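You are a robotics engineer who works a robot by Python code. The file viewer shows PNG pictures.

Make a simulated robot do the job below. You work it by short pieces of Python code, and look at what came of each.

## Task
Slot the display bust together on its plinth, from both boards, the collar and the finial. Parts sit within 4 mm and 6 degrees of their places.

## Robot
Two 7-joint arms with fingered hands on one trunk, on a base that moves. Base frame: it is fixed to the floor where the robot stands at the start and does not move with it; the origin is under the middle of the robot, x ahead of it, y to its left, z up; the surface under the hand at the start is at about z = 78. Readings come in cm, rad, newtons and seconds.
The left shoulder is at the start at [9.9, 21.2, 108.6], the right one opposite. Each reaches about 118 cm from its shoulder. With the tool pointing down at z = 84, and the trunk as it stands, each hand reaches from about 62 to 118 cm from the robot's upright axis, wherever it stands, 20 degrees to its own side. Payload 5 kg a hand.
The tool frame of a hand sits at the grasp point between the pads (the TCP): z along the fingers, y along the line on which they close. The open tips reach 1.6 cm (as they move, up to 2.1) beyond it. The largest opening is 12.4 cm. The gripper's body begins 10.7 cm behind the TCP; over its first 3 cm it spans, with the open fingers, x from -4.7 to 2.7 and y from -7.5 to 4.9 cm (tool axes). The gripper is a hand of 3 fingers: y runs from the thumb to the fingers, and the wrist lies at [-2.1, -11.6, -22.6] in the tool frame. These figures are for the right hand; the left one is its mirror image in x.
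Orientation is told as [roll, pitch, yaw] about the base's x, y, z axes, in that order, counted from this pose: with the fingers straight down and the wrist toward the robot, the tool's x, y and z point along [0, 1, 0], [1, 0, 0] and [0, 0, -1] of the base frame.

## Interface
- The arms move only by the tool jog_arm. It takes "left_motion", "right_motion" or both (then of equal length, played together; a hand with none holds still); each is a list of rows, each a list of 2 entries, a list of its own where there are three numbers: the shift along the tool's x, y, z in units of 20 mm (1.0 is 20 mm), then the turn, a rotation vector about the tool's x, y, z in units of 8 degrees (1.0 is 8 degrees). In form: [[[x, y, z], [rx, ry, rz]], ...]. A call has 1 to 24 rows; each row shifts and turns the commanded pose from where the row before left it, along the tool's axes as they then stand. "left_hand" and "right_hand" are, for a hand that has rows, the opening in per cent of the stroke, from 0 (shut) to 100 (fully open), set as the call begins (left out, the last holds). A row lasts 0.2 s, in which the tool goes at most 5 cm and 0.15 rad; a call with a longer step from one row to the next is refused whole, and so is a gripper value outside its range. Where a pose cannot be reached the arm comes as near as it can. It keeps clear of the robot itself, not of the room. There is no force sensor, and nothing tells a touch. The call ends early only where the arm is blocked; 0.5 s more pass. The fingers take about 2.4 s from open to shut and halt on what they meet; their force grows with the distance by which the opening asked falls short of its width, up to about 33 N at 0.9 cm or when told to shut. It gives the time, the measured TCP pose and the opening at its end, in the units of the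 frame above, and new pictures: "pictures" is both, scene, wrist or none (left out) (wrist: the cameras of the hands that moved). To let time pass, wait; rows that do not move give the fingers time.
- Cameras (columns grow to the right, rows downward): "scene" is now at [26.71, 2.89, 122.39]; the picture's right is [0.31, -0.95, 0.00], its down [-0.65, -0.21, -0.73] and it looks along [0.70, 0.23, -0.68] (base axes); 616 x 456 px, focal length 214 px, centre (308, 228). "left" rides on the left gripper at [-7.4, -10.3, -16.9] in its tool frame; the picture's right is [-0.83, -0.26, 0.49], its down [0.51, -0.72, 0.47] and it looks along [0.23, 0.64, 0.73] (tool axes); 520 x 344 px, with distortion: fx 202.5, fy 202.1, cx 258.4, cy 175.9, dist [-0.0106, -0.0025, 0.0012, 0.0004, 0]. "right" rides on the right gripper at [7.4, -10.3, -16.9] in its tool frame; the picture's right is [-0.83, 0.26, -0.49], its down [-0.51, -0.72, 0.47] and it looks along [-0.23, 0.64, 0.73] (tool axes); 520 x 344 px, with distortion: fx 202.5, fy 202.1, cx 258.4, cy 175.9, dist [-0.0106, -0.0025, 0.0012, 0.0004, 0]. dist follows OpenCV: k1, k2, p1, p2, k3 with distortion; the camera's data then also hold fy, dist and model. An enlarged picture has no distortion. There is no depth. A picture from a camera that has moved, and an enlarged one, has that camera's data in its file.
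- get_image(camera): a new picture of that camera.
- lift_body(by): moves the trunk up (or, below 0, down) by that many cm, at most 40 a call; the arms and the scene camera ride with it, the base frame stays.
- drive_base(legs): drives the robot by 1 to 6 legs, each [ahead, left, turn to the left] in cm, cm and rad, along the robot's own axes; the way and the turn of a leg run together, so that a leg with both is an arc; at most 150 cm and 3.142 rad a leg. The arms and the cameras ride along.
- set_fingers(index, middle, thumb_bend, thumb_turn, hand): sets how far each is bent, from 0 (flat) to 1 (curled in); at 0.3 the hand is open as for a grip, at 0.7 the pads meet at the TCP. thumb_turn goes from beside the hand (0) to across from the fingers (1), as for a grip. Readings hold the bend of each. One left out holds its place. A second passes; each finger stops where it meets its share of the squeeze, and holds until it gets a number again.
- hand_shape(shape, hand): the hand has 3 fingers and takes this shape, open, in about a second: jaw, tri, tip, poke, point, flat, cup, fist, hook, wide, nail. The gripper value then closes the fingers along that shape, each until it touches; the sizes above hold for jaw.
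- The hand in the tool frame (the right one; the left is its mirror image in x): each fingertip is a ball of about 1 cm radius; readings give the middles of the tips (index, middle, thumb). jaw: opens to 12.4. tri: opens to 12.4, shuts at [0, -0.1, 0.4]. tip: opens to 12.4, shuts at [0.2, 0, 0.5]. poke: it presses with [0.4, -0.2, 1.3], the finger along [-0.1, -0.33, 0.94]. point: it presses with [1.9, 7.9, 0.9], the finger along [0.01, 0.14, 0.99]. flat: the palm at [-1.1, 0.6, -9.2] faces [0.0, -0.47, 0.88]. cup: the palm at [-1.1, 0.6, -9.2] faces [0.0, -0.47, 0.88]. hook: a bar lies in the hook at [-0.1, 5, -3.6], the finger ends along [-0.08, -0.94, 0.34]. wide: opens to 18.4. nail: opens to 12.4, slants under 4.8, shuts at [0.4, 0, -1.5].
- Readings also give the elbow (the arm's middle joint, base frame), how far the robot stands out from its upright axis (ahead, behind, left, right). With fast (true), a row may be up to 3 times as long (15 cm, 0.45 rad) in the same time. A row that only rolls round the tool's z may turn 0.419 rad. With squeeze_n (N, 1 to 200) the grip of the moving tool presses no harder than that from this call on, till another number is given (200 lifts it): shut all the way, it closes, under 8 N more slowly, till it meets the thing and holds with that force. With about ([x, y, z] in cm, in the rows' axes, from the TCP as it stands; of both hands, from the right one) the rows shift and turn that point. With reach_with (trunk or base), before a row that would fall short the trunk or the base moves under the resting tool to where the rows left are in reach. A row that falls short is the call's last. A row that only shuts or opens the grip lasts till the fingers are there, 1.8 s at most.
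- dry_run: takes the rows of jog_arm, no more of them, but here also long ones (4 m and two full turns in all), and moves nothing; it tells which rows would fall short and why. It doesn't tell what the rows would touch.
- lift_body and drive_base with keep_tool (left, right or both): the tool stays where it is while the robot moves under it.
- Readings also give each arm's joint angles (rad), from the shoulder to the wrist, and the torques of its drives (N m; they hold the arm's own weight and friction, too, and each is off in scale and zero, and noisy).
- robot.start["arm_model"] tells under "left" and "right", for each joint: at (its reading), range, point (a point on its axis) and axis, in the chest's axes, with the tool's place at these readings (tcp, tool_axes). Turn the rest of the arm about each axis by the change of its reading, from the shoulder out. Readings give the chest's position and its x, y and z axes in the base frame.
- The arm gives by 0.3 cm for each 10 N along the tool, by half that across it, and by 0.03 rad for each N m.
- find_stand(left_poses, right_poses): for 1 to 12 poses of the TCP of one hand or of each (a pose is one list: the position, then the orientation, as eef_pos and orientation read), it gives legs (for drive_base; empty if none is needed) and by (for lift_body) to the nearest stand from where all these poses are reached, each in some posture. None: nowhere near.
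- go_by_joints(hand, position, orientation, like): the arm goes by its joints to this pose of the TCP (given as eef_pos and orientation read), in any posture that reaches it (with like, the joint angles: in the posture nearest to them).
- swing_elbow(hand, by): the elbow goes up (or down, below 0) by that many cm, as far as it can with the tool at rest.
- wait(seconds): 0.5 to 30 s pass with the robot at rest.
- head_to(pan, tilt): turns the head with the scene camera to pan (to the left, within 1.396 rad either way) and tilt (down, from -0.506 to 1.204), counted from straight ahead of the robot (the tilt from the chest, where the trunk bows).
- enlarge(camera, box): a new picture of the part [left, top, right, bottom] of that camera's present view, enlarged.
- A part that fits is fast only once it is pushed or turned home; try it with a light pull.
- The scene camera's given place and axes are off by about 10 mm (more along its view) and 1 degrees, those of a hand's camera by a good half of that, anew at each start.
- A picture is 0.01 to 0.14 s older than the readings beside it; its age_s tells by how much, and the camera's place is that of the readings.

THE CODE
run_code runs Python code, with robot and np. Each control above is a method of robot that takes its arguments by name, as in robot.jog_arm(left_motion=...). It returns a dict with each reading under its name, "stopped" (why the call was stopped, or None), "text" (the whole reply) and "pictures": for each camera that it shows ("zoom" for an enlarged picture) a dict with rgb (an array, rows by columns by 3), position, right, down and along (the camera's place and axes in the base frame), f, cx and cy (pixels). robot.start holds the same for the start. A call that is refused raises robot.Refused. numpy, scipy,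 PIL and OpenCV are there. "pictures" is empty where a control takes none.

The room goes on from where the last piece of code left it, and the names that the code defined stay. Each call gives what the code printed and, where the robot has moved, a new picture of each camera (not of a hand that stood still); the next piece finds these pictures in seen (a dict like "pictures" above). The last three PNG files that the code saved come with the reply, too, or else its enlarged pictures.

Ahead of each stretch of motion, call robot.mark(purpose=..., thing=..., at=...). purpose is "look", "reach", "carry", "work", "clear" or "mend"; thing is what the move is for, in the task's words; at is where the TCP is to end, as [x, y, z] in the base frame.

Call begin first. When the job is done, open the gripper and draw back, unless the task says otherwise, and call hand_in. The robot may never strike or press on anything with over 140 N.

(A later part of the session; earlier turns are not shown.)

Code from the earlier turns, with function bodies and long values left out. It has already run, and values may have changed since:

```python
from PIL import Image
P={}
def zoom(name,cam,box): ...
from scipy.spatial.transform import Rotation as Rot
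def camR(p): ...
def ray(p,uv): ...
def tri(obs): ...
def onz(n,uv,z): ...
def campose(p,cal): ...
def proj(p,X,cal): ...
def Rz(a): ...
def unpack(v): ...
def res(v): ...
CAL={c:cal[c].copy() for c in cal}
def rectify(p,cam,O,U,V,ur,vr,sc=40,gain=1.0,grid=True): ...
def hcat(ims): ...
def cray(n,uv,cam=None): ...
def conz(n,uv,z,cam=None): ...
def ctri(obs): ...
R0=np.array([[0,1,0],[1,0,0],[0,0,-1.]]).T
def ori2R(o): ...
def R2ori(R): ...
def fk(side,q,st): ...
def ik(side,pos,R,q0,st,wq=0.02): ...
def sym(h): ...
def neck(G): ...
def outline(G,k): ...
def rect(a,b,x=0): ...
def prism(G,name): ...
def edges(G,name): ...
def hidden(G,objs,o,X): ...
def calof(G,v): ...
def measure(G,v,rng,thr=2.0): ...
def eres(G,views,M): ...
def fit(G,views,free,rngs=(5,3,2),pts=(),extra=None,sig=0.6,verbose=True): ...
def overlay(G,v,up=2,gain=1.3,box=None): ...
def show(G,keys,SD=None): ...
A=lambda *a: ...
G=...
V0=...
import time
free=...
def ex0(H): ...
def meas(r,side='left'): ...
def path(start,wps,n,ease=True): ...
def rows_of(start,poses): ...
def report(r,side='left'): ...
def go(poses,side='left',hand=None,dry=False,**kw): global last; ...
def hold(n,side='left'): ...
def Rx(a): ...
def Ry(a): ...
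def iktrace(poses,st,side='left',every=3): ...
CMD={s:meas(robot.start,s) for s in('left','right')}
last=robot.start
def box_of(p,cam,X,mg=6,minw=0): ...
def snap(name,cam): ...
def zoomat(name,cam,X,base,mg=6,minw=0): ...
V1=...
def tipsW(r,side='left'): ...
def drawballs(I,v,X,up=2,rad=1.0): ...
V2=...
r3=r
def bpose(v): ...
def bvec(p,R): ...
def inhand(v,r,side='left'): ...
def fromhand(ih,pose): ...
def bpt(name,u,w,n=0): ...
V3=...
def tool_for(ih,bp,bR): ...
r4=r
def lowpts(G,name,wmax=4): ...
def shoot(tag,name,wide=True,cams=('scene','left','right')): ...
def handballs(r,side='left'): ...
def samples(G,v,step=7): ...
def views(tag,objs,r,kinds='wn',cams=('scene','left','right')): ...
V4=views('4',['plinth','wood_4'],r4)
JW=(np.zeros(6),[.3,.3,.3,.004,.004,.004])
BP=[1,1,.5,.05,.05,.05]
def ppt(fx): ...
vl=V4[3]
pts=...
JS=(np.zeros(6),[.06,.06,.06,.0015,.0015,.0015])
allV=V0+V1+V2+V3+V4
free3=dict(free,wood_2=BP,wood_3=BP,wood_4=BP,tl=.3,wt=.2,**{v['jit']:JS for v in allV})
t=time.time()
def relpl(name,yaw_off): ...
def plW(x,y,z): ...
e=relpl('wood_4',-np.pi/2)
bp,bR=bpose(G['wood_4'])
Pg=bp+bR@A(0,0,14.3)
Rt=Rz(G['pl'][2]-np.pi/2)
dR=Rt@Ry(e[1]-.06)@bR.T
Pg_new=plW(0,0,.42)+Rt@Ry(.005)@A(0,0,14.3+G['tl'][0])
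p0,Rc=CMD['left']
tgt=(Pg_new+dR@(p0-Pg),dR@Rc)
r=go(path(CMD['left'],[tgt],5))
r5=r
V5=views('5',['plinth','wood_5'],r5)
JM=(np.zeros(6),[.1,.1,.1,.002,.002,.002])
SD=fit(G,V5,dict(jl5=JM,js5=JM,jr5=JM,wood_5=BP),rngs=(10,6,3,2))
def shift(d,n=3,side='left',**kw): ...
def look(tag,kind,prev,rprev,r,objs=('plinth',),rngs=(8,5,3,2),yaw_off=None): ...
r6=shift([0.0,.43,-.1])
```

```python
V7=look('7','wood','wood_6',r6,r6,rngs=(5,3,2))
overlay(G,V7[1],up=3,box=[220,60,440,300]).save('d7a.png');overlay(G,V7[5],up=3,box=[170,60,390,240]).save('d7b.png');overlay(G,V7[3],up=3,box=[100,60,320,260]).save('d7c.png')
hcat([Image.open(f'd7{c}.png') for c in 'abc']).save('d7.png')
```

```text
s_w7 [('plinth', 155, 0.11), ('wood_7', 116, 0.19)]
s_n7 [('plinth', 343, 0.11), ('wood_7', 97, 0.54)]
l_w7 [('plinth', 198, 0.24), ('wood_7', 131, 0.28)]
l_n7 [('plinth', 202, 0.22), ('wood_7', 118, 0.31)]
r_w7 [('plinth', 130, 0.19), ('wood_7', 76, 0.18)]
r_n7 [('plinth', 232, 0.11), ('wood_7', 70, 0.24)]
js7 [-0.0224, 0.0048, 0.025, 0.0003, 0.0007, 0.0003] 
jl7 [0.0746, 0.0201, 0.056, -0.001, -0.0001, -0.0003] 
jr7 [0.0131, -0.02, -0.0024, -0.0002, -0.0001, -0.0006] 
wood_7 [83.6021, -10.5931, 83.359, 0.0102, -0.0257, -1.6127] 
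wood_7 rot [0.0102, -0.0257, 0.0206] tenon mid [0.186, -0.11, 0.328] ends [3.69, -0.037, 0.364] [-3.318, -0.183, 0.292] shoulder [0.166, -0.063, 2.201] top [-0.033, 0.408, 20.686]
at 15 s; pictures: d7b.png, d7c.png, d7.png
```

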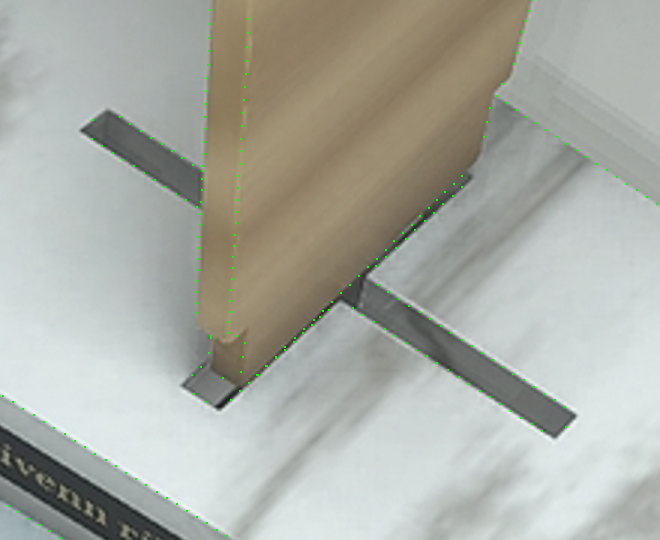

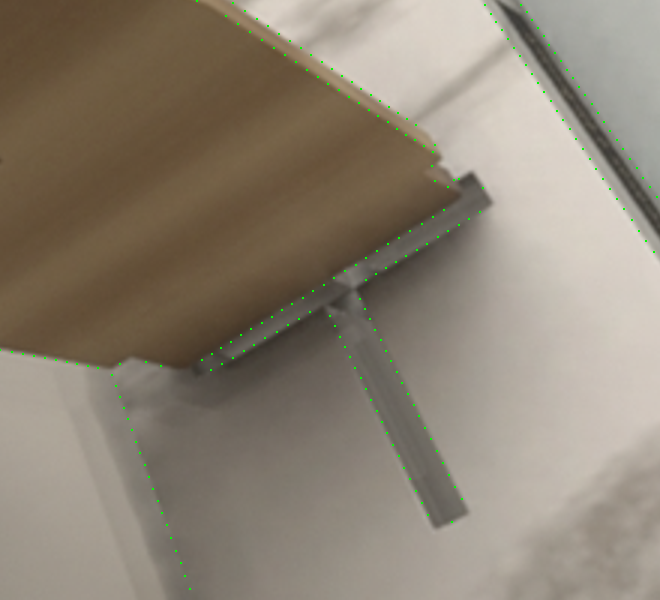

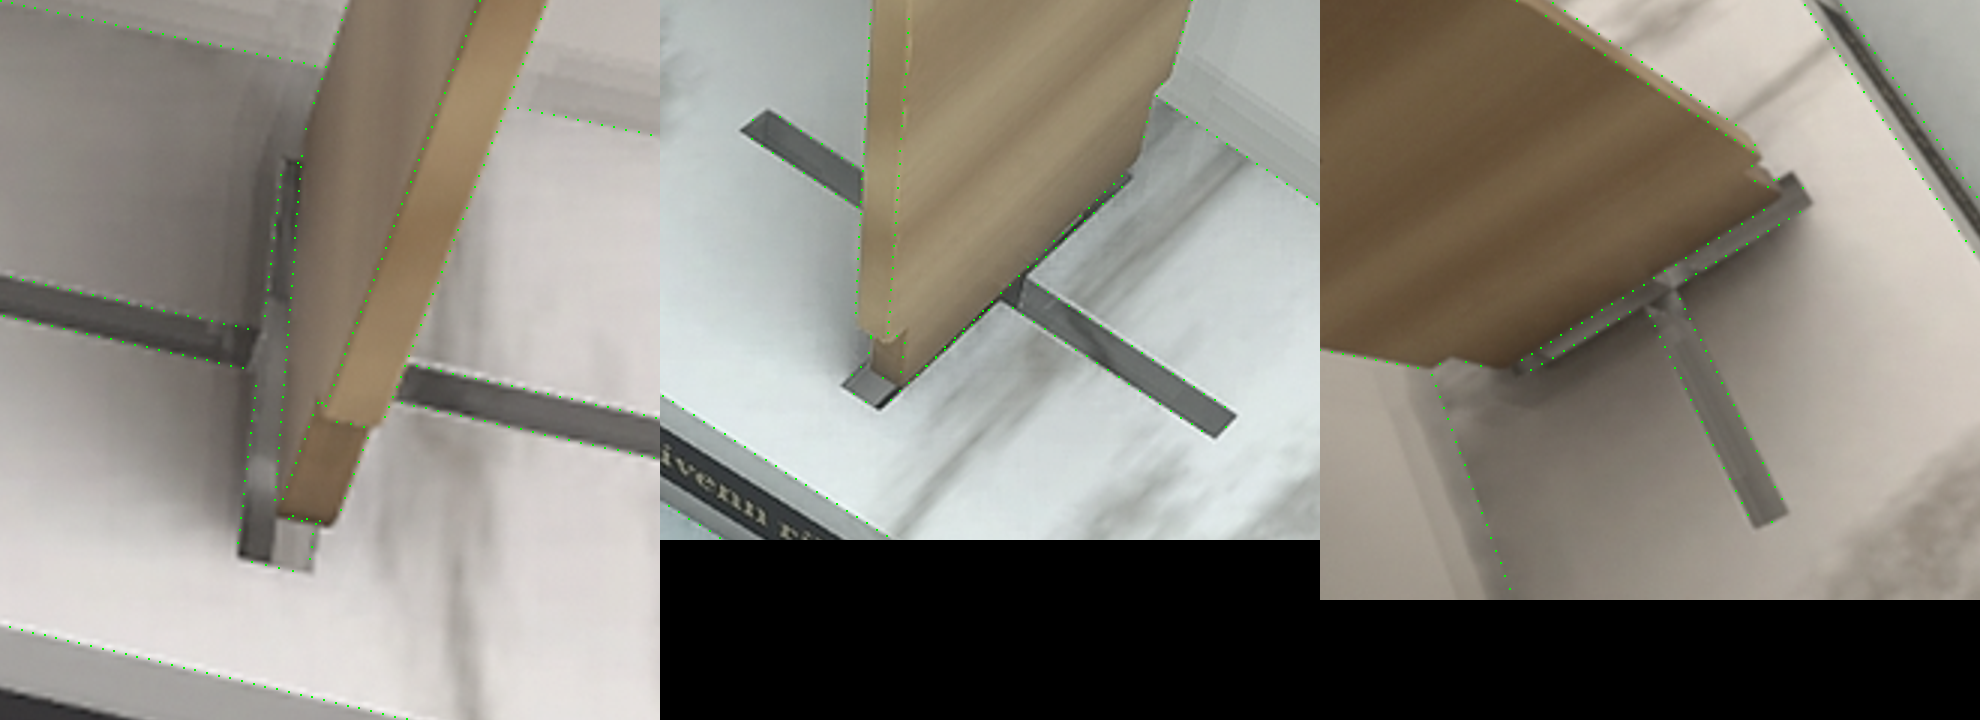

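```python
def adjust(name,d,rot,pivot_w,n=3,**kw):
    bp,bR=bpose(G[name]);Pv=bp+bR@A(0,0,pivot_w);Rp=Rz(G['pl'][2]);dR=Rp@Rot.from_rotvec(rot).as_matrix()@Rp.T
    p0,Rc=CMD['left'];tgt=(Pv+Rp@np.array(d,float)+dR@(p0-Pv),dR@Rc)
    return tgt
tgt=adjust('wood_7',[-.15,.11,-.2],[0,0,-.015],-1.87)
r8=go(path(CMD['left'],[tgt],3))
V8=look('8','wood','wood_7',r6,r8)
```

```text
stopped None t 16.3 pos [ 83.02 -10.27  97.68] ori [0.286, -0.152, -1.684] err [0.04 0.13 0.  ] [-0.0025, -0.0013, 0.0017] gap 0.02
 tips [[-0.78, 0.71, 0.53], [1.63, 0.71, 0.42], [0.07, -1.2, 0.27]] q [2.145, 0.456, -1.29, 1.478, 1.817, -1.038, -0.805] tau [49.52, 1.48, 18.19, 2.17, 0.58, 1.47, 0.24] out [86.6, 29.7, 48.2, 69.0] chest [8.33, 0.06, 109.88]
s_w8 [('plinth', 150, 0.11), ('wood_8', 112, 0.2)]
s_n8 [('plinth', 342, 0.12), ('wood_8', 100, 0.48)]
l_w8 [('plinth', 194, 0.2), ('wood_8', 131, 0.31)]
l_n8 [('plinth', 196, 0.21), ('wood_8', 120, 0.28)]
r_w8 [('plinth', 125, 0.15), ('wood_8', 75, 0.18)]
r_n8 [('plinth', 229, 0.11), ('wood_8', 76, 0.25)]
js8 [-0.0176, 0.0223, 0.0352, 0.0006, 0.0007, 0.0003] 
jl8 [0.0134, -0.0551, 0.0319, -0.0004, -0.002, -0.0003] 
jr8 [0.0296, -0.0186, 0.0059, -0.0, -0.0005, -0.0006] 
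wood_8 [83.4765, -10.4777, 83.1767, 0.0119, -0.0271, -1.6229] 
wood_8 rot [0.0119, -0.0271, 0.0104] tenon mid [0.056, -0.006, 0.146] ends [3.56, 0.032, 0.188] [-3.448, -0.043, 0.104] shoulder [0.033, 0.045, 2.019] top [-0.193, 0.543, 20.503]
at 16 s; pictures: scene, s_n8.png, l_n8.png, r_n8.png
```

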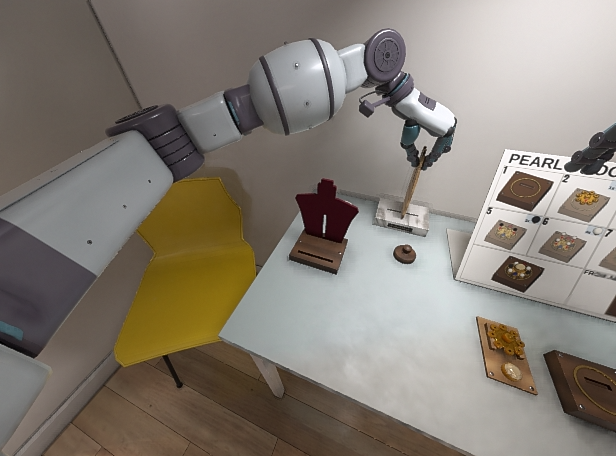

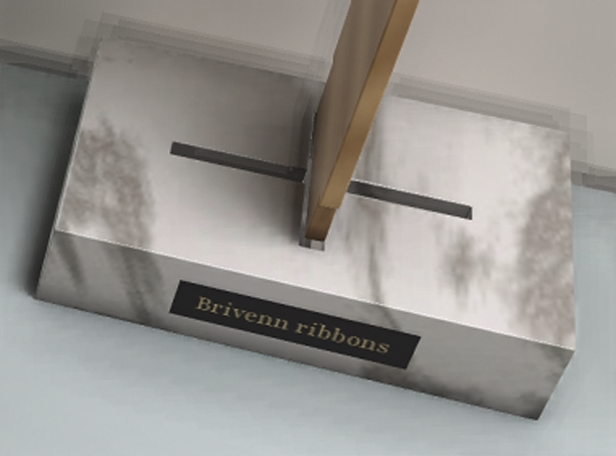

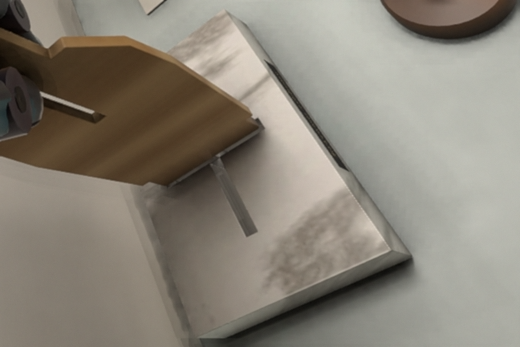

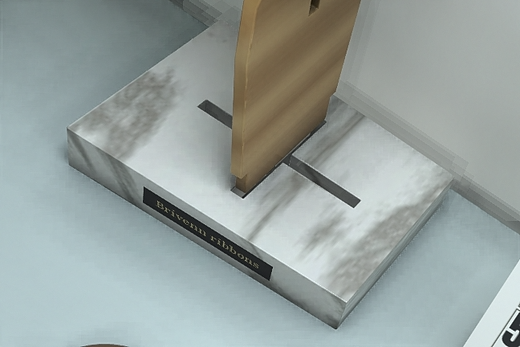

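```python
r9=shift([-.02,0,-.6],n=3)
V9=look('9','wood','wood_8',r8,r9)
```

```text
stopped None t 17.2 pos [ 83.04 -10.39  96.93] ori [0.285, -0.152, -1.684] err [ 0.08  0.01 -0.15] [-0.0023, -0.0004, 0.0016] gap 0.02
 tips [[-0.78, 0.71, 0.53], [1.63, 0.71, 0.42], [0.07, -1.2, 0.27]] q [2.138, 0.457, -1.292, 1.48, 1.812, -1.033, -0.808] tau [50.02, 1.76, 18.39, 2.31, 0.57, 1.49, 0.22] out [86.7, 29.7, 48.2, 69.0] chest [8.33, 0.06, 109.88]
s_w9 [('plinth', 160, 0.11), ('wood_9', 117, 0.19)]
s_n9 [('plinth', 341, 0.12), ('wood_9', 99, 0.43)]
l_w9 [('plinth', 189, 0.18), ('wood_9', 122, 0.29)]
l_n9 [('plinth', 187, 0.19), ('wood_9', 113, 0.28)]
r_w9 [('plinth', 135, 0.12), ('wood_9', 72, 0.19)]
r_n9 [('plinth', 234, 0.1), ('wood_9', 76, 0.23)]
js9 [-0.0559, 0.0152, 0.0427, 0.0005, 0.0012, 0.0004] 
jl9 [-0.0906, -0.0033, 0.0735, 0.0003, -0.0022, 0.0015] 
jr9 [0.0205, -0.0138, 0.0128, -0.0, -0.0004, -0.0005] 
wood_9 [83.4696, -10.4866, 82.5179, 0.0104, -0.0263, -1.6232] 
wood_9 rot [0.0104, -0.0263, 0.01] tenon mid [0.047, -0.014, -0.513] ends [3.551, 0.022, -0.476] [-3.457, -0.05, -0.549] shoulder [0.027, 0.035, 1.36] top [-0.171, 0.52, 19.845]
at 17 s; pictures: scene, left, s_n9.png, l_n9.png, r_n9.png
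```

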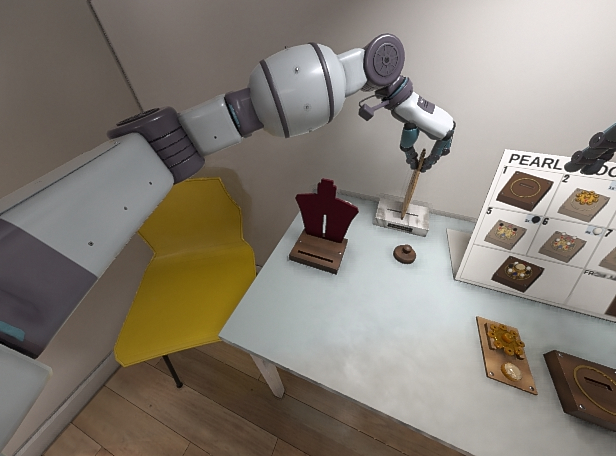

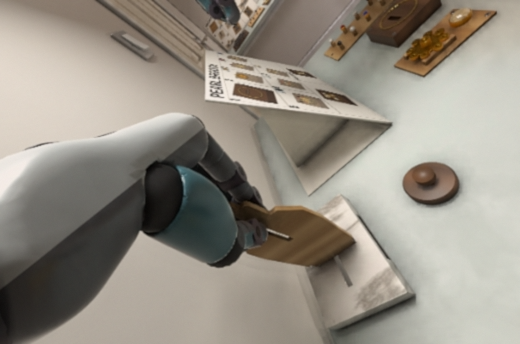

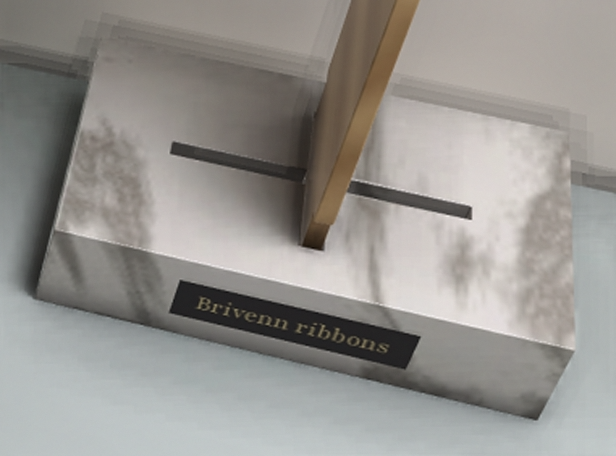

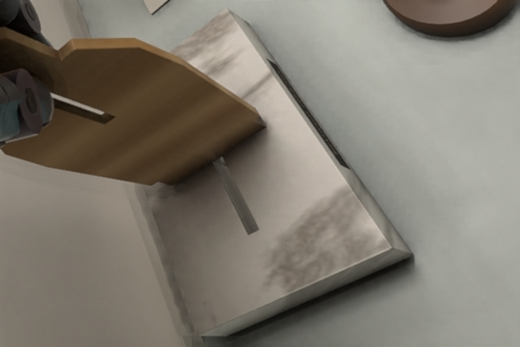

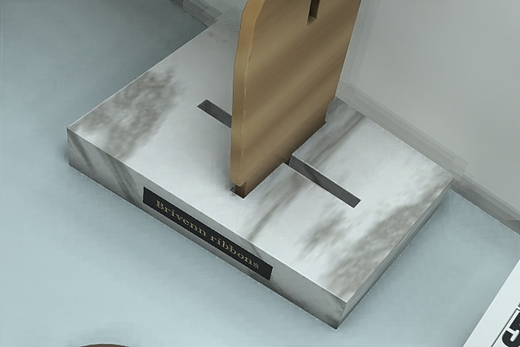

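```python
tgt=adjust('wood_9',[-.03,0,-1.55],[.022,.009,-.008],-1.0)
r10=go(path(CMD['left'],[tgt],5))
V10=look('10','wood','wood_9',r9,r10)
```

```text
stopped None t 18.4 pos [ 83.04 -10.59  95.7 ] ori [0.278, -0.134, -1.688] err [-0.    0.16  0.17] [-0.0062, -0.0032, 0.0046] gap 0.02
 tips [[-0.78, 0.71, 0.53], [1.53, 0.83, 0.45], [0.07, -1.2, 0.27]] q [2.128, 0.443, -1.3, 1.468, 1.799, -1.04, -0.812] tau [45.25, 1.92, 15.11, 2.95, 0.62, 0.42, 0.3] out [86.8, 29.7, 47.6, 69.0] chest [8.29, 0.07, 109.89]
s_w10 [('plinth', 166, 0.11), ('wood_10', 110, 0.22)]
s_n10 [('plinth', 339, 0.13), ('wood_10', 91, 0.62)]
l_w10 [('plinth', 187, 0.15), ('wood_10', 110, 0.26)]
l_n10 [('plinth', 189, 0.21), ('wood_10', 106, 0.28)]
r_w10 [('plinth', 143, 0.13), ('wood_10', 68, 0.17)]
r_n10 [('plinth', 235, 0.12), ('wood_10', 81, 0.2)]
js10 [-0.0574, 0.017, 0.0642, 0.0005, 0.0013, 0.0004] 
jl10 [-0.0636, -0.0184, -0.0366, -0.0016, -0.0013, 0.0005] 
jr10 [0.0423, -0.0078, 0.0265, 0.0, -0.0009, -0.0005] 
wood_10 [83.4661, -10.4985, 81.2085, 0.0037, -0.0042, -1.6336] 
wood_10 rot [0.0037, -0.0042, -0.0004] tenon mid [0.031, 0.015, -1.823] ends [3.536, 0.014, -1.81] [-3.474, 0.016, -1.836] shoulder [0.024, 0.023, 0.051] top [-0.044, 0.102, 18.542]
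at 18 s; pictures: scene, left, s_n10.png, l_n10.png, r_n10.png
```

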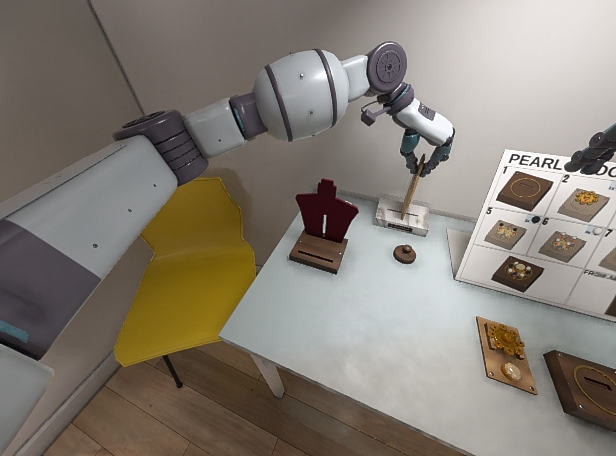

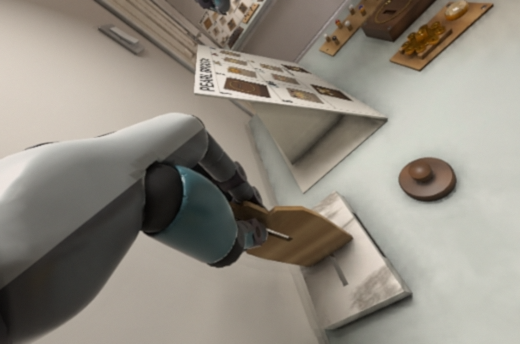

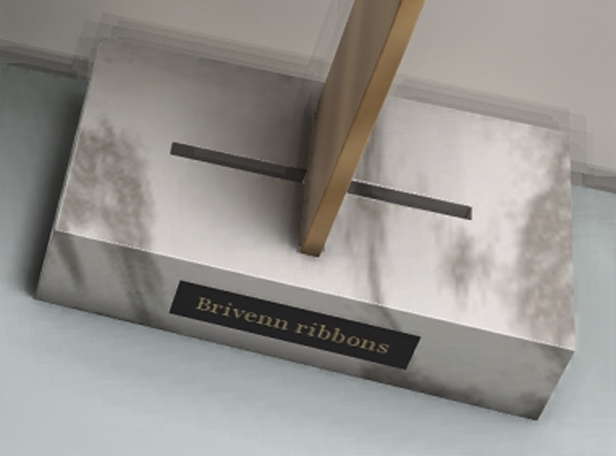

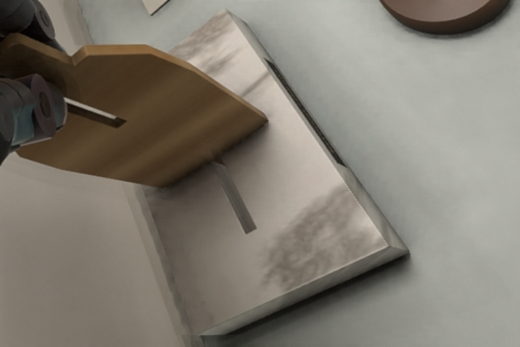

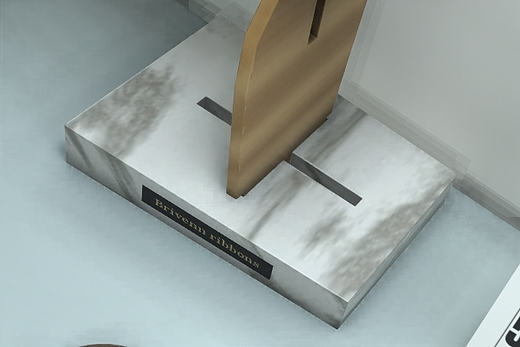

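```python
for nm,rr in(('wood_3',r3),('wood_4',r4),('wood_5',r5),('wood_8',r8),('wood_10',r10)):
    ih=inhand(G[nm],rr);n=ih[1][:,0];print(nm,'normal in tool',n.round(3).tolist(),'plane offset',round(float(n@ih[0]),3))
print('table back',conz('l_rack',(47,67),G['zt'][0]),conz('s_n10',(0,66),G['zt'][0]),conz('s_n10',(615,190),G['zt'][0]))
nt=A(0.0,1,.11);nt/=np.linalg.norm(nt)
def align(a,b):
    v=np.cross(a,b);return Rot.from_rotvec(v/np.linalg.norm(v)*np.arctan2(np.linalg.norm(v),a@b)).as_matrix()
Rr=Rz(G['red_0'][5])@Rx(-.14)@R0@align(nt,A(0,1,0));print(R2ori(Rr))
exr,eyr,_=Rz(G['red_0'][5]).T
gr=G['red_0'][:3]+eyr*3.7+exr*.2+A(0,0,12.1)
p0,Rc=CMD['left'];up=(p0+A(-.3,0,7.8),Rc)
pD=path(up,[(A(78,-3,105.5),ori2R([.15,-.12,-1.15])),(A(68.5,10.5,104.5),ori2R([-.09,-.11,-.22])),(gr+A(0,.6,8.5),Rr),(gr,Rr)],24)
iktrace([up]+pD,last)
print(max(np.linalg.norm(r[1])*np.radians(8) for r in rows_of(up,pD)),[p.round(1).tolist() for p,R in pD])
```

```text
wood_3 normal in tool [0.034, 0.994, 0.1] plane offset -0.362
wood_4 normal in tool [-0.007, 0.99, 0.139] plane offset -0.317
wood_5 normal in tool [-0.001, 0.99, 0.139] plane offset -0.282
wood_8 normal in tool [0.023, 0.99, 0.136] plane offset -0.209
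wood_10 normal in tool [0.017, 0.99, 0.139] plane offset -0.18
table back [92.33 20.26 78.2 ] [90.81 -0.28 78.2 ] [ 89.91 -21.09  78.2 ]
[-0.14 -0.11 -0.05]
0 [ 82.74 -10.75 103.33] [ 2.22  0.42 -1.27  1.43  1.85 -1.12 -0.78] 0.0 el [ 54.95  37.64 110.55] wr [ 80.45   3.97 123.95]
3 [ 81.52  -8.66 104.18] [ 2.25  0.48 -1.29  1.52  1.79 -1.08 -0.58] 0.0 el [ 53.77  40.44 111.71] wr [ 77.84   5.65 124.89]
6 [ 79.42  -5.22 105.25] [ 2.3   0.58 -1.33  1.66  1.67 -1.06 -0.24] 0.0 el [ 51.63  44.41 113.6 ] wr [ 73.66   8.07 126.16]
9 [ 76.56  -0.91 105.48] [ 2.35  0.68 -1.38  1.82  1.52 -1.09  0.17] 0.0 el [ 48.76  48.64 115.18] wr [ 68.54  10.68 126.65]
12 [ 73.03   3.72 105.27] [ 2.38  0.79 -1.4   1.99  1.37 -1.17  0.62] 0.0 el [ 45.3   52.84 115.78] wr [ 62.72  13.49 126.37]
15 [ 69.6    8.61 104.77] [ 2.4   0.9  -1.4   2.14  1.27 -1.28  0.99] 0.0 el [ 41.59  56.59 115.65] wr [ 57.4   16.42 125.67]
18 [ 66.79  14.28 101.86] [ 2.37  1.03 -1.41  2.27  1.17 -1.35  1.26] 0.0 el [ 36.89  60.57 113.91] wr [ 53.22  20.29 122.52]
21 [66.66 14.47 96.61] [ 2.3   1.06 -1.46  2.31  1.06 -1.31  1.31] 0.0 el [ 36.44  61.1  111.68] wr [ 53.03  20.4  117.26]
24 [66.66 13.98 92.47] [ 2.24  1.05 -1.5   2.32  0.97 -1.28  1.35] 0.0 el [ 36.74  60.99 109.95] wr [ 53.03  19.91 113.12]
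0.11832190752074671 [[82.4, -10.2, 103.5], [82.0, -9.5, 103.8], [81.5, -8.7, 104.2], [80.9, -7.6, 104.6], [80.2, -6.5, 104.9], [79.4, -5.2, 105.3], [78.6, -3.9, 105.5], [77.6, -2.4, 105.5], [76.6, -0.9, 105.5], [75.4, 0.6, 105.4], [74.2, 2.1, 105.4], [73.0, 3.7, 105.3], [71.8, 5.3, 105.1], [70.7, 7.0, 105.0], [69.6, 8.6, 104.8], [68.6, 10.3, 104.5], [67.6, 12.4, 103.6], [66.8, 14.3, 101.9], [66.7, 14.6, 100.1], [66.7, 14.6, 98.4], [66.7, 14.5, 96.6], [66.7, 14.3, 95.0], [66.7, 14.2, 93.6], [66.7, 14.0, 92.5]]
at 18 s; pictures: none, as the robot has not moved
```

```python
print('left wall',conz('s_0',(45,452),0),conz('s_0',(116,374),0))
robot.mark(purpose='clear',thing='wooden board',at=up[0].tolist())
r=go(hold(3)+path(CMD['left'],[up],7),hand=30);r11=r
G['wood_11']=G['wood_10'].copy();shoot('11','wood_11')
V11=views('11',['plinth','wood_11'],r11)
fr={f'j{c}11':JM for c in 'slr'};fr['wood_11']=BP
fit(G,V11,fr,rngs=(12,8,5,3,2));show(G,list(fr));relpl('wood_11',-np.pi/2)
overlay(G,V11[0]).save('d11.png')
```

```text
left wall [ -6.61 102.46   0.  ] [21.91 99.7   0.  ]
stopped None t 22.0 pos [ 82.71 -10.67 103.38] ori [0.276, -0.134, -1.69] err [-0.03  0.08  0.05] [-0.0059, -0.0012, 0.0023] gap 3.72
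 tips [[-0.76, 2.87, 0.5], [1.52, 2.73, 0.47], [0.01, -3.04, 0.41]] q [2.218, 0.426, -1.267, 1.435, 1.85, -1.115, -0.784] tau [49.18, 0.94, 17.27, 0.66, 0.6, 1.2, 0.29] out [86.6, 29.7, 46.9, 69.0] chest [8.31, 0.06, 109.89]
s_w11 [('plinth', 163, 0.09), ('wood_11', 120, 0.23)]
s_n11 [('plinth', 337, 0.11), ('wood_11', 92, 0.54)]
l_w11 [('plinth', 194, 0.26), ('wood_11', 130, 0.31)]
l_n11 [('plinth', 195, 0.26), ('wood_11', 136, 0.3)]
r_w11 [('plinth', 143, 0.1), ('wood_11', 118, 0.12)]
r_n11 [('plinth', 234, 0.1), ('wood_11', 83, 0.15)]
js11 [-0.0425, -0.0309, 0.016, -0.0002, 0.0008, 0.0003] 
jl11 [-0.0268, -0.0834, -0.0662, -0.0007, -0.0008, -0.0006] 
jr11 [0.0468, -0.029, 0.0014, -0.0003, -0.0008, -0.0006] 
wood_11 [83.4477, -10.5211, 81.2037, -0.0007, -0.0001, -1.6412] 
wood_11 rot [-0.0007, -0.0001, -0.0079] tenon mid [0.006, -0.001, -1.828] ends [3.51, -0.028, -1.83] [-3.499, 0.027, -1.825] shoulder [0.007, -0.0, 0.046] top [0.02, 0.002, 18.538]
at 22 s; pictures: scene, left, l_n11.png, r_n11.png, d11.png
```

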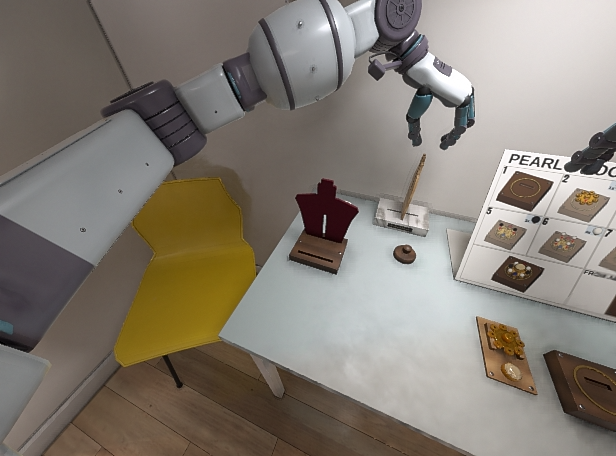

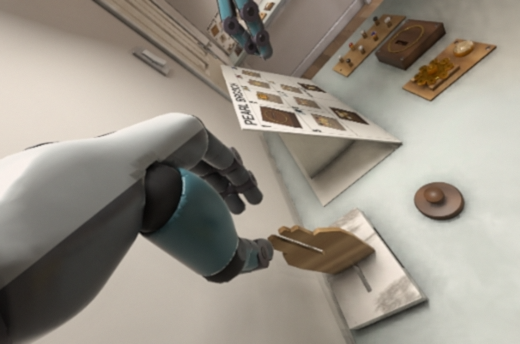

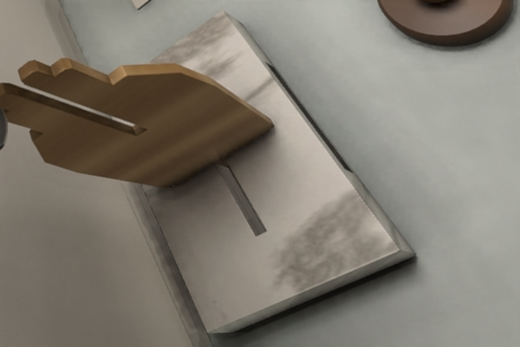

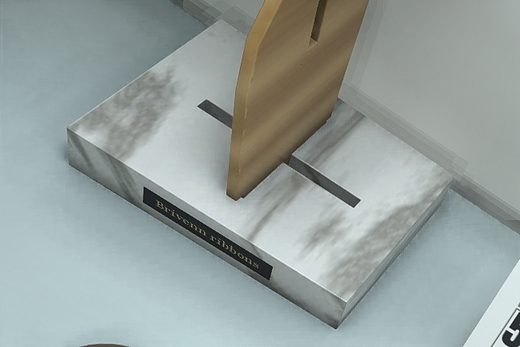

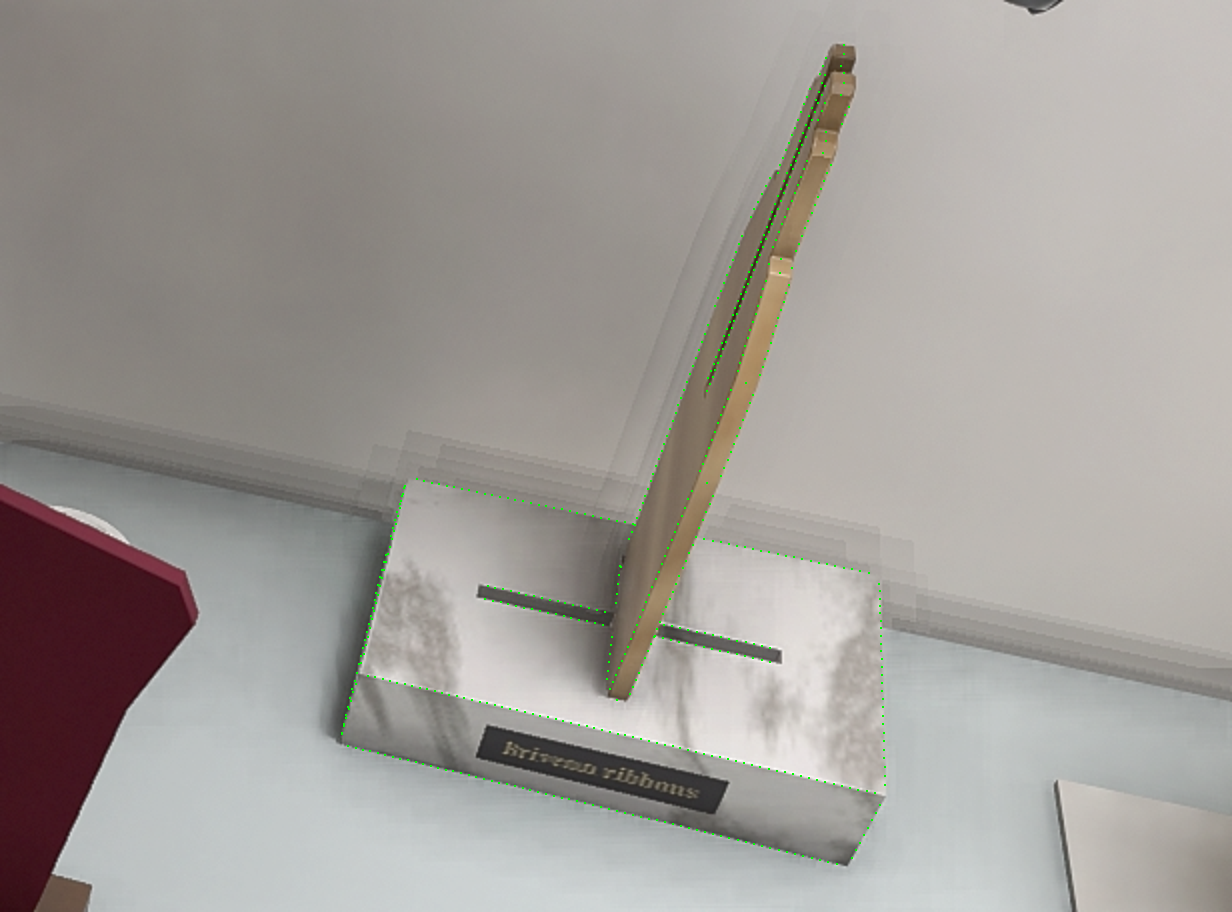

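```python
nt=A(0.01,1,.12);nt/=np.linalg.norm(nt)
Rr=Rz(G['red_0'][5])@Rx(-.14)@R0@align(nt,A(0,1,0))
gr=G['red_0'][:3]+eyr*3.65+exr*.18+A(0,0,12.2)
pD=path(CMD['left'],[(A(78,-3,105),ori2R([.15,-.12,-1.15])),(A(68.5,10.5,104.2),ori2R([-.09,-.11,-.22])),(gr+A(0,.3,8.5),Rr),(gr,Rr)],24)
robot.mark(purpose='reach',thing='red board',at=gr.tolist())
r12=go(pD)
def shoot_rack(tag,name):
    for cam in('scene','left'):
        c=cam[0];snap(f'{c}_{tag}',cam);G[f'j{c}{tag}']=np.zeros(6)
        zoomat(f'{c}_w{tag}',cam,np.r_[edges(G,'rack'),edges(G,name)],f'{c}_{tag}',mg=4)
shoot_rack('12','red_0')
print((tipsW(r12)-G['red_0'][:3])@Rz(G['red_0'][5]))
```

```text
stopped None t 27.3 pos [66.59 14.02 92.47] ori [-0.146, -0.118, -0.054] err [-0.05  0.09 -0.1 ] [-0.0055, 0.0019, 0.0008] gap 3.71
 tips [[-0.76, 2.87, 0.5], [1.52, 2.73, 0.47], [0.01, -3.04, 0.41]] q [2.29, 1.061, -1.559, 2.327, 0.967, -1.241, 1.363] tau [31.93, -0.46, 15.96, -1.33, -1.15, 0.76, 0.16] out [74.0, 29.7, 68.7, 69.0] chest [8.33, 0.07, 109.88]
[[ 3.03  2.93 12.05]
 [ 2.9   5.19 11.74]
 [-2.85  3.66 11.34]]
at 27 s; pictures: scene, left, s_w12.png, l_w12.png
```

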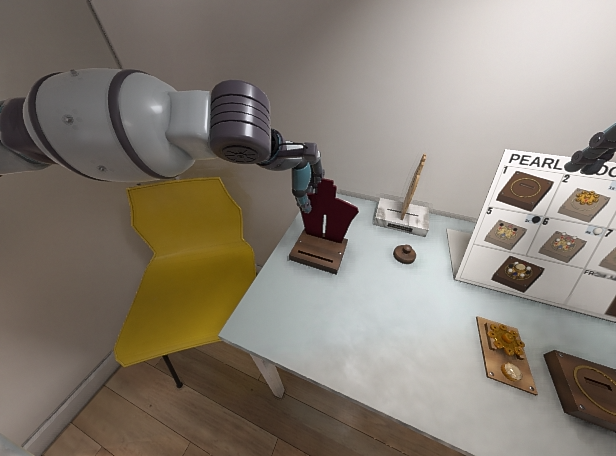

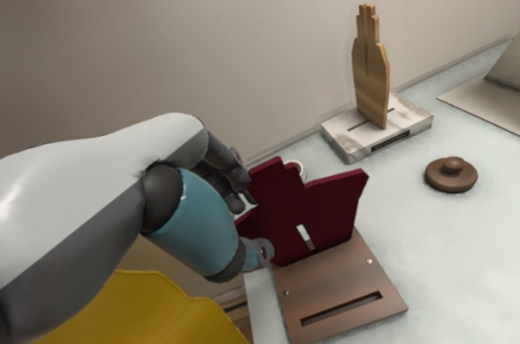

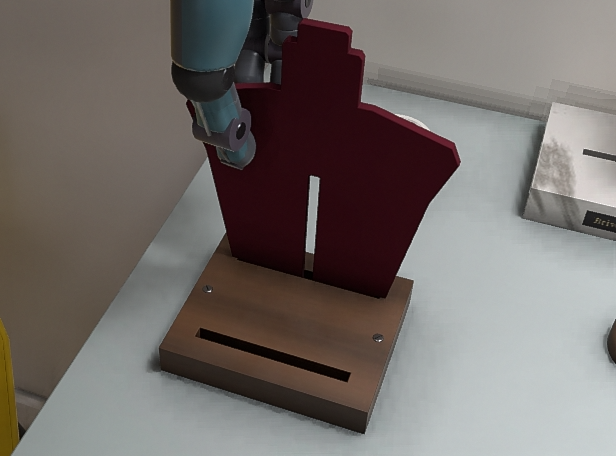

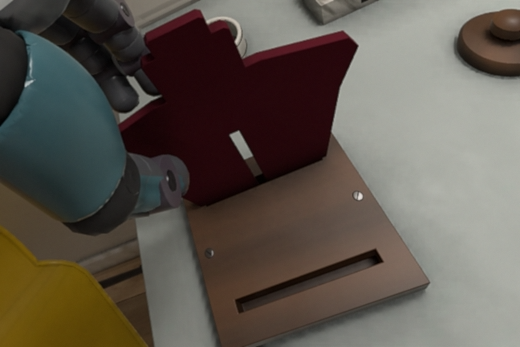

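```python
r13=go(hold(1),hand=0)
shoot_rack('13','red_0')
G['red_13']=G['red_0'].copy()
V13=views('13',['rack','red_13'],r13,kinds='w',cams=('scene','left'))
fr={f'j{c}13':JM for c in 'sl'};fr['red_13']=BP
fit(G,V13,fr,rngs=(12,8,5,3,2));show(G,list(fr))
overlay(G,V13[0]).save('d13.png')
# hand silhouette from the side (state 11) on the fingers' planes
p,R=meas(r11);CAL={c:G['c_'+c] for c in CAL}
I=hcat([rectify(P['s_11'],'scene',p+R[:,0]*x,R[:,1],-R[:,2],(-9,10),(-3,18),sc=30) for x in(-1.2,1.5)]);I.save('e13.png')
zoom('l_skirt','left',[190,255,280,335])
```

```text
stopped None t 29.4 pos [66.59 14.   92.51] ori [-0.147, -0.118, -0.054] err [-0.05  0.07 -0.06] [-0.0064, 0.002, 0.0006] gap 0.01
 tips [[-0.71, 0.64, 0.5], [1.5, 0.75, 0.44], [0.07, -1.14, 0.32]] q [2.29, 1.061, -1.559, 2.327, 0.967, -1.241, 1.363] tau [31.8, -0.27, 15.74, -1.31, -1.24, 0.78, 0.17] out [72.3, 29.7, 68.7, 69.0] chest [8.32, 0.06, 109.88]
s_w13 [('rack', 181, 0.08), ('red_13', 139, 0.16)]
l_w13 [('rack', 152, 0.25), ('red_13', 95, 0.17)]
js13 [-0.0227, 0.0423, -0.0304, 0.0007, 0.0002, -0.0004] 
jl13 [-0.0742, -0.0681, -0.0364, 0.0016, 0.0003, 0.0012] 
red_13 [66.2366, 10.4187, 80.4019, 0.0054, 0.0012, -0.0756]
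at 29 s; pictures: scene, left, d13.png, e13.png, l_skirt.png
```

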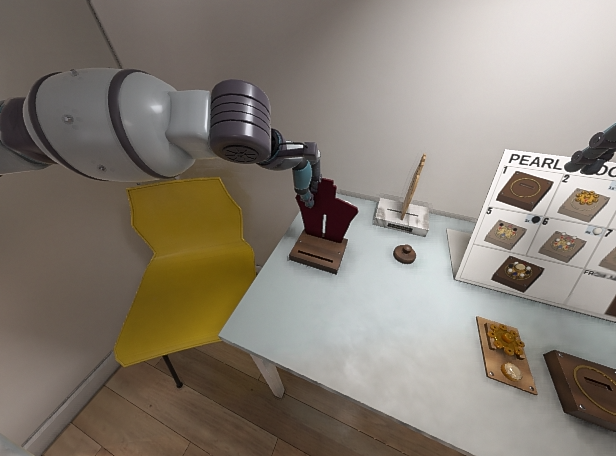

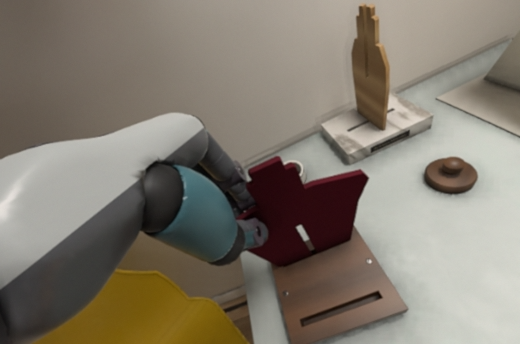

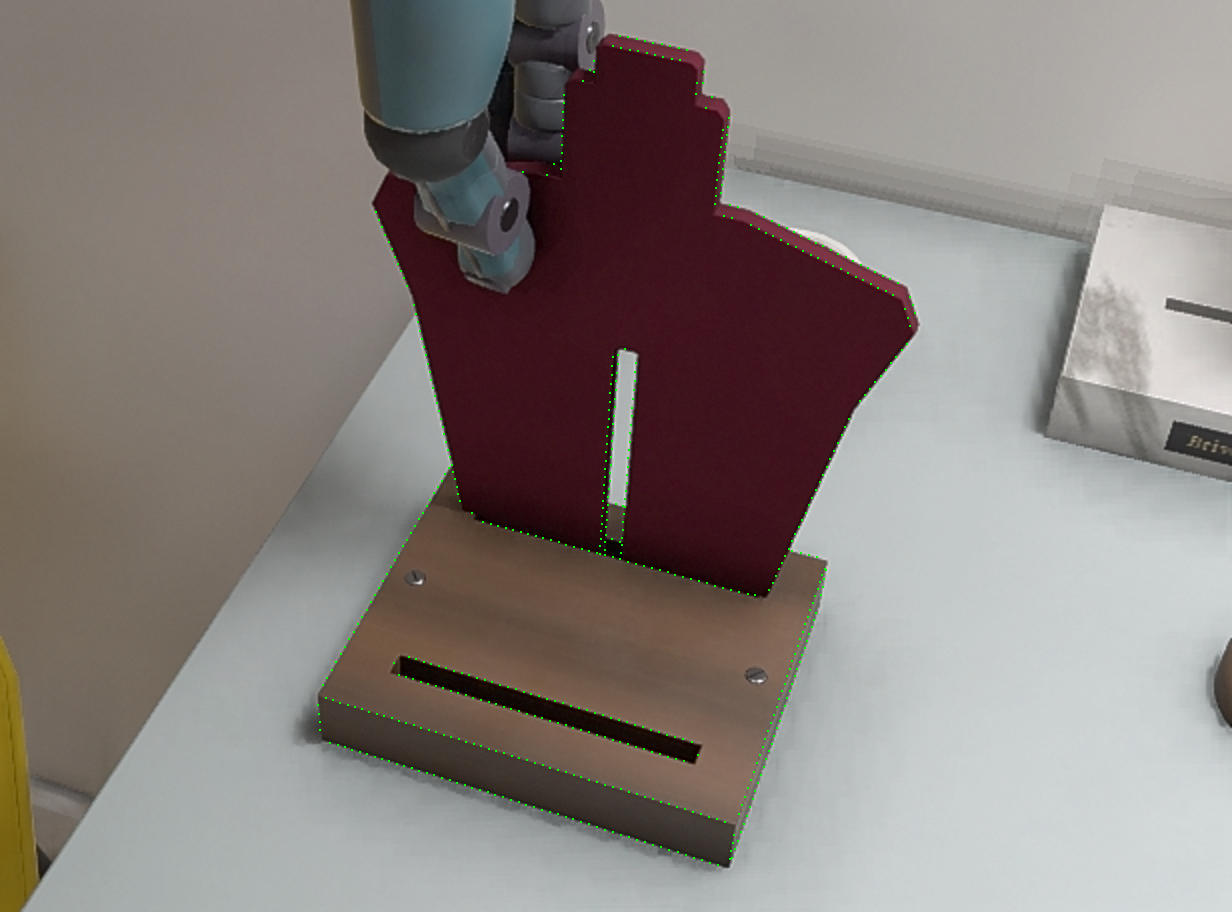

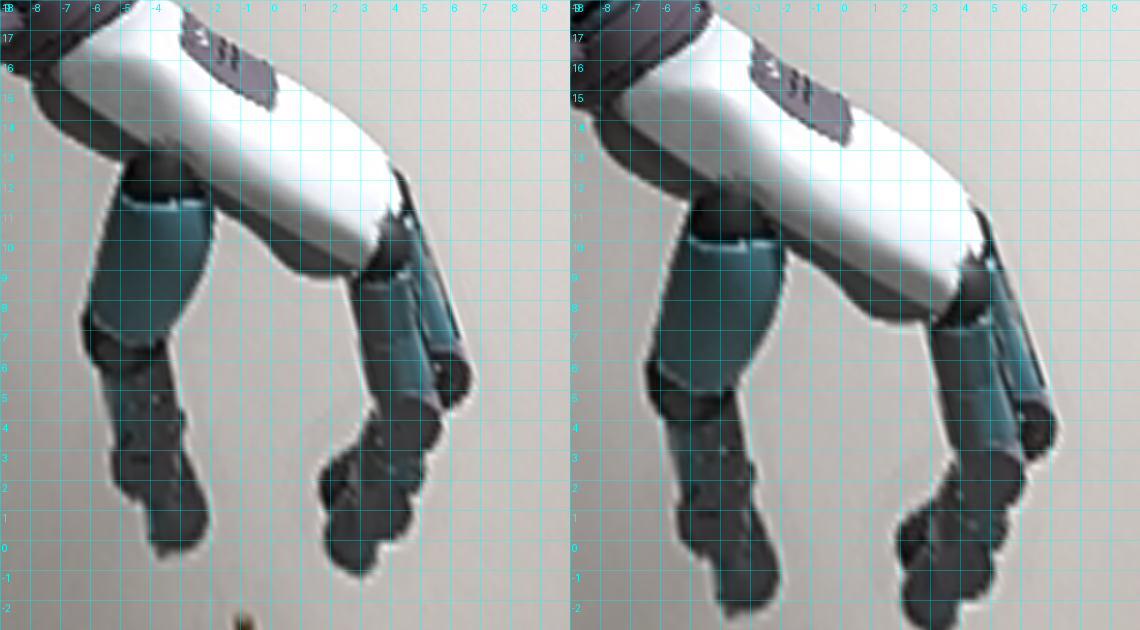

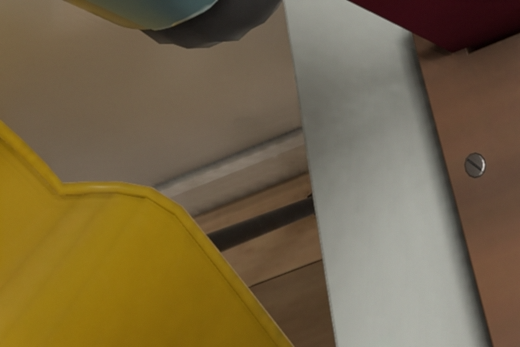

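```python
X=conz('l_skirt',(250,197),0);print('skirt foot in plinth frame',(X-plW(0,0,0))@Rz(G['pl'][2]),'table edge',(A(90.81,-.28,78.2)-plW(0,0,0))@Rz(G['pl'][2]))
for z in(6,8,10): print(z,(conz('l_skirt',(230,162),z)-plW(0,0,0))@Rz(G['pl'][2]))
robot.mark(purpose='carry',thing='red board',at=(plW(.2,3.65,12.1)).tolist())
r14=shift([0,0,6.5],n=7)
G['red_14']=fromhand(inhand(G['red_13'],r13),meas(r14))
shoot_rack('14','red_14')
V14=views('14',['rack','red_14'],r14,kinds='w',cams=('scene','left'))
fr={f'j{c}14':JM for c in 'sl'};fr['red_14']=BP
fit(G,V14,fr,rngs=(16,12,8,5,3,2));show(G,list(fr))
overlay(G,V14[0]).save('d14.png');overlay(G,V14[1]).save('e14.png')
```

```text
skirt foot in plinth frame [  6.28  73.86 -81.16] table edge [ 6.72 10.68 -2.96]
6 [  8.81  72.99 -75.16]
8 [  8.05  71.93 -73.16]
10 [  7.29  70.87 -71.16]
stopped None t 31.2 pos [66.69 13.91 99.11] ori [-0.146, -0.118, -0.054] err [ 0.05 -0.02  0.04] [-0.0055, 0.0019, 0.0008] gap 0.01
 tips [[-0.71, 0.64, 0.5], [1.71, 0.81, 0.45], [0.07, -1.14, 0.32]] q [2.361, 1.047, -1.473, 2.3, 1.11, -1.309, 1.307] tau [32.66, -1.89, 16.15, -3.74, -1.21, 0.82, 0.22] out [72.3, 29.7, 68.6, 69.0] chest [8.33, 0.06, 109.88]
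s_w14 [('rack', 169, 0.11), ('red_14', 101, 0.28)]
l_w14 [('rack', 138, 0.38), ('red_14', 87, 0.43)]
js14 [-0.0269, -0.0089, -0.0686, 0.0001, 0.0003, -0.0] 
jl14 [-0.0149, 0.0066, -0.0834, 0.0029, -0.002, -0.0002] 
red_14 [66.2334, 10.6995, 87.0976, 0.0267, 0.0089, -0.042]
at 31 s; pictures: scene, left, l_w14.png, d14.png, e14.png
```

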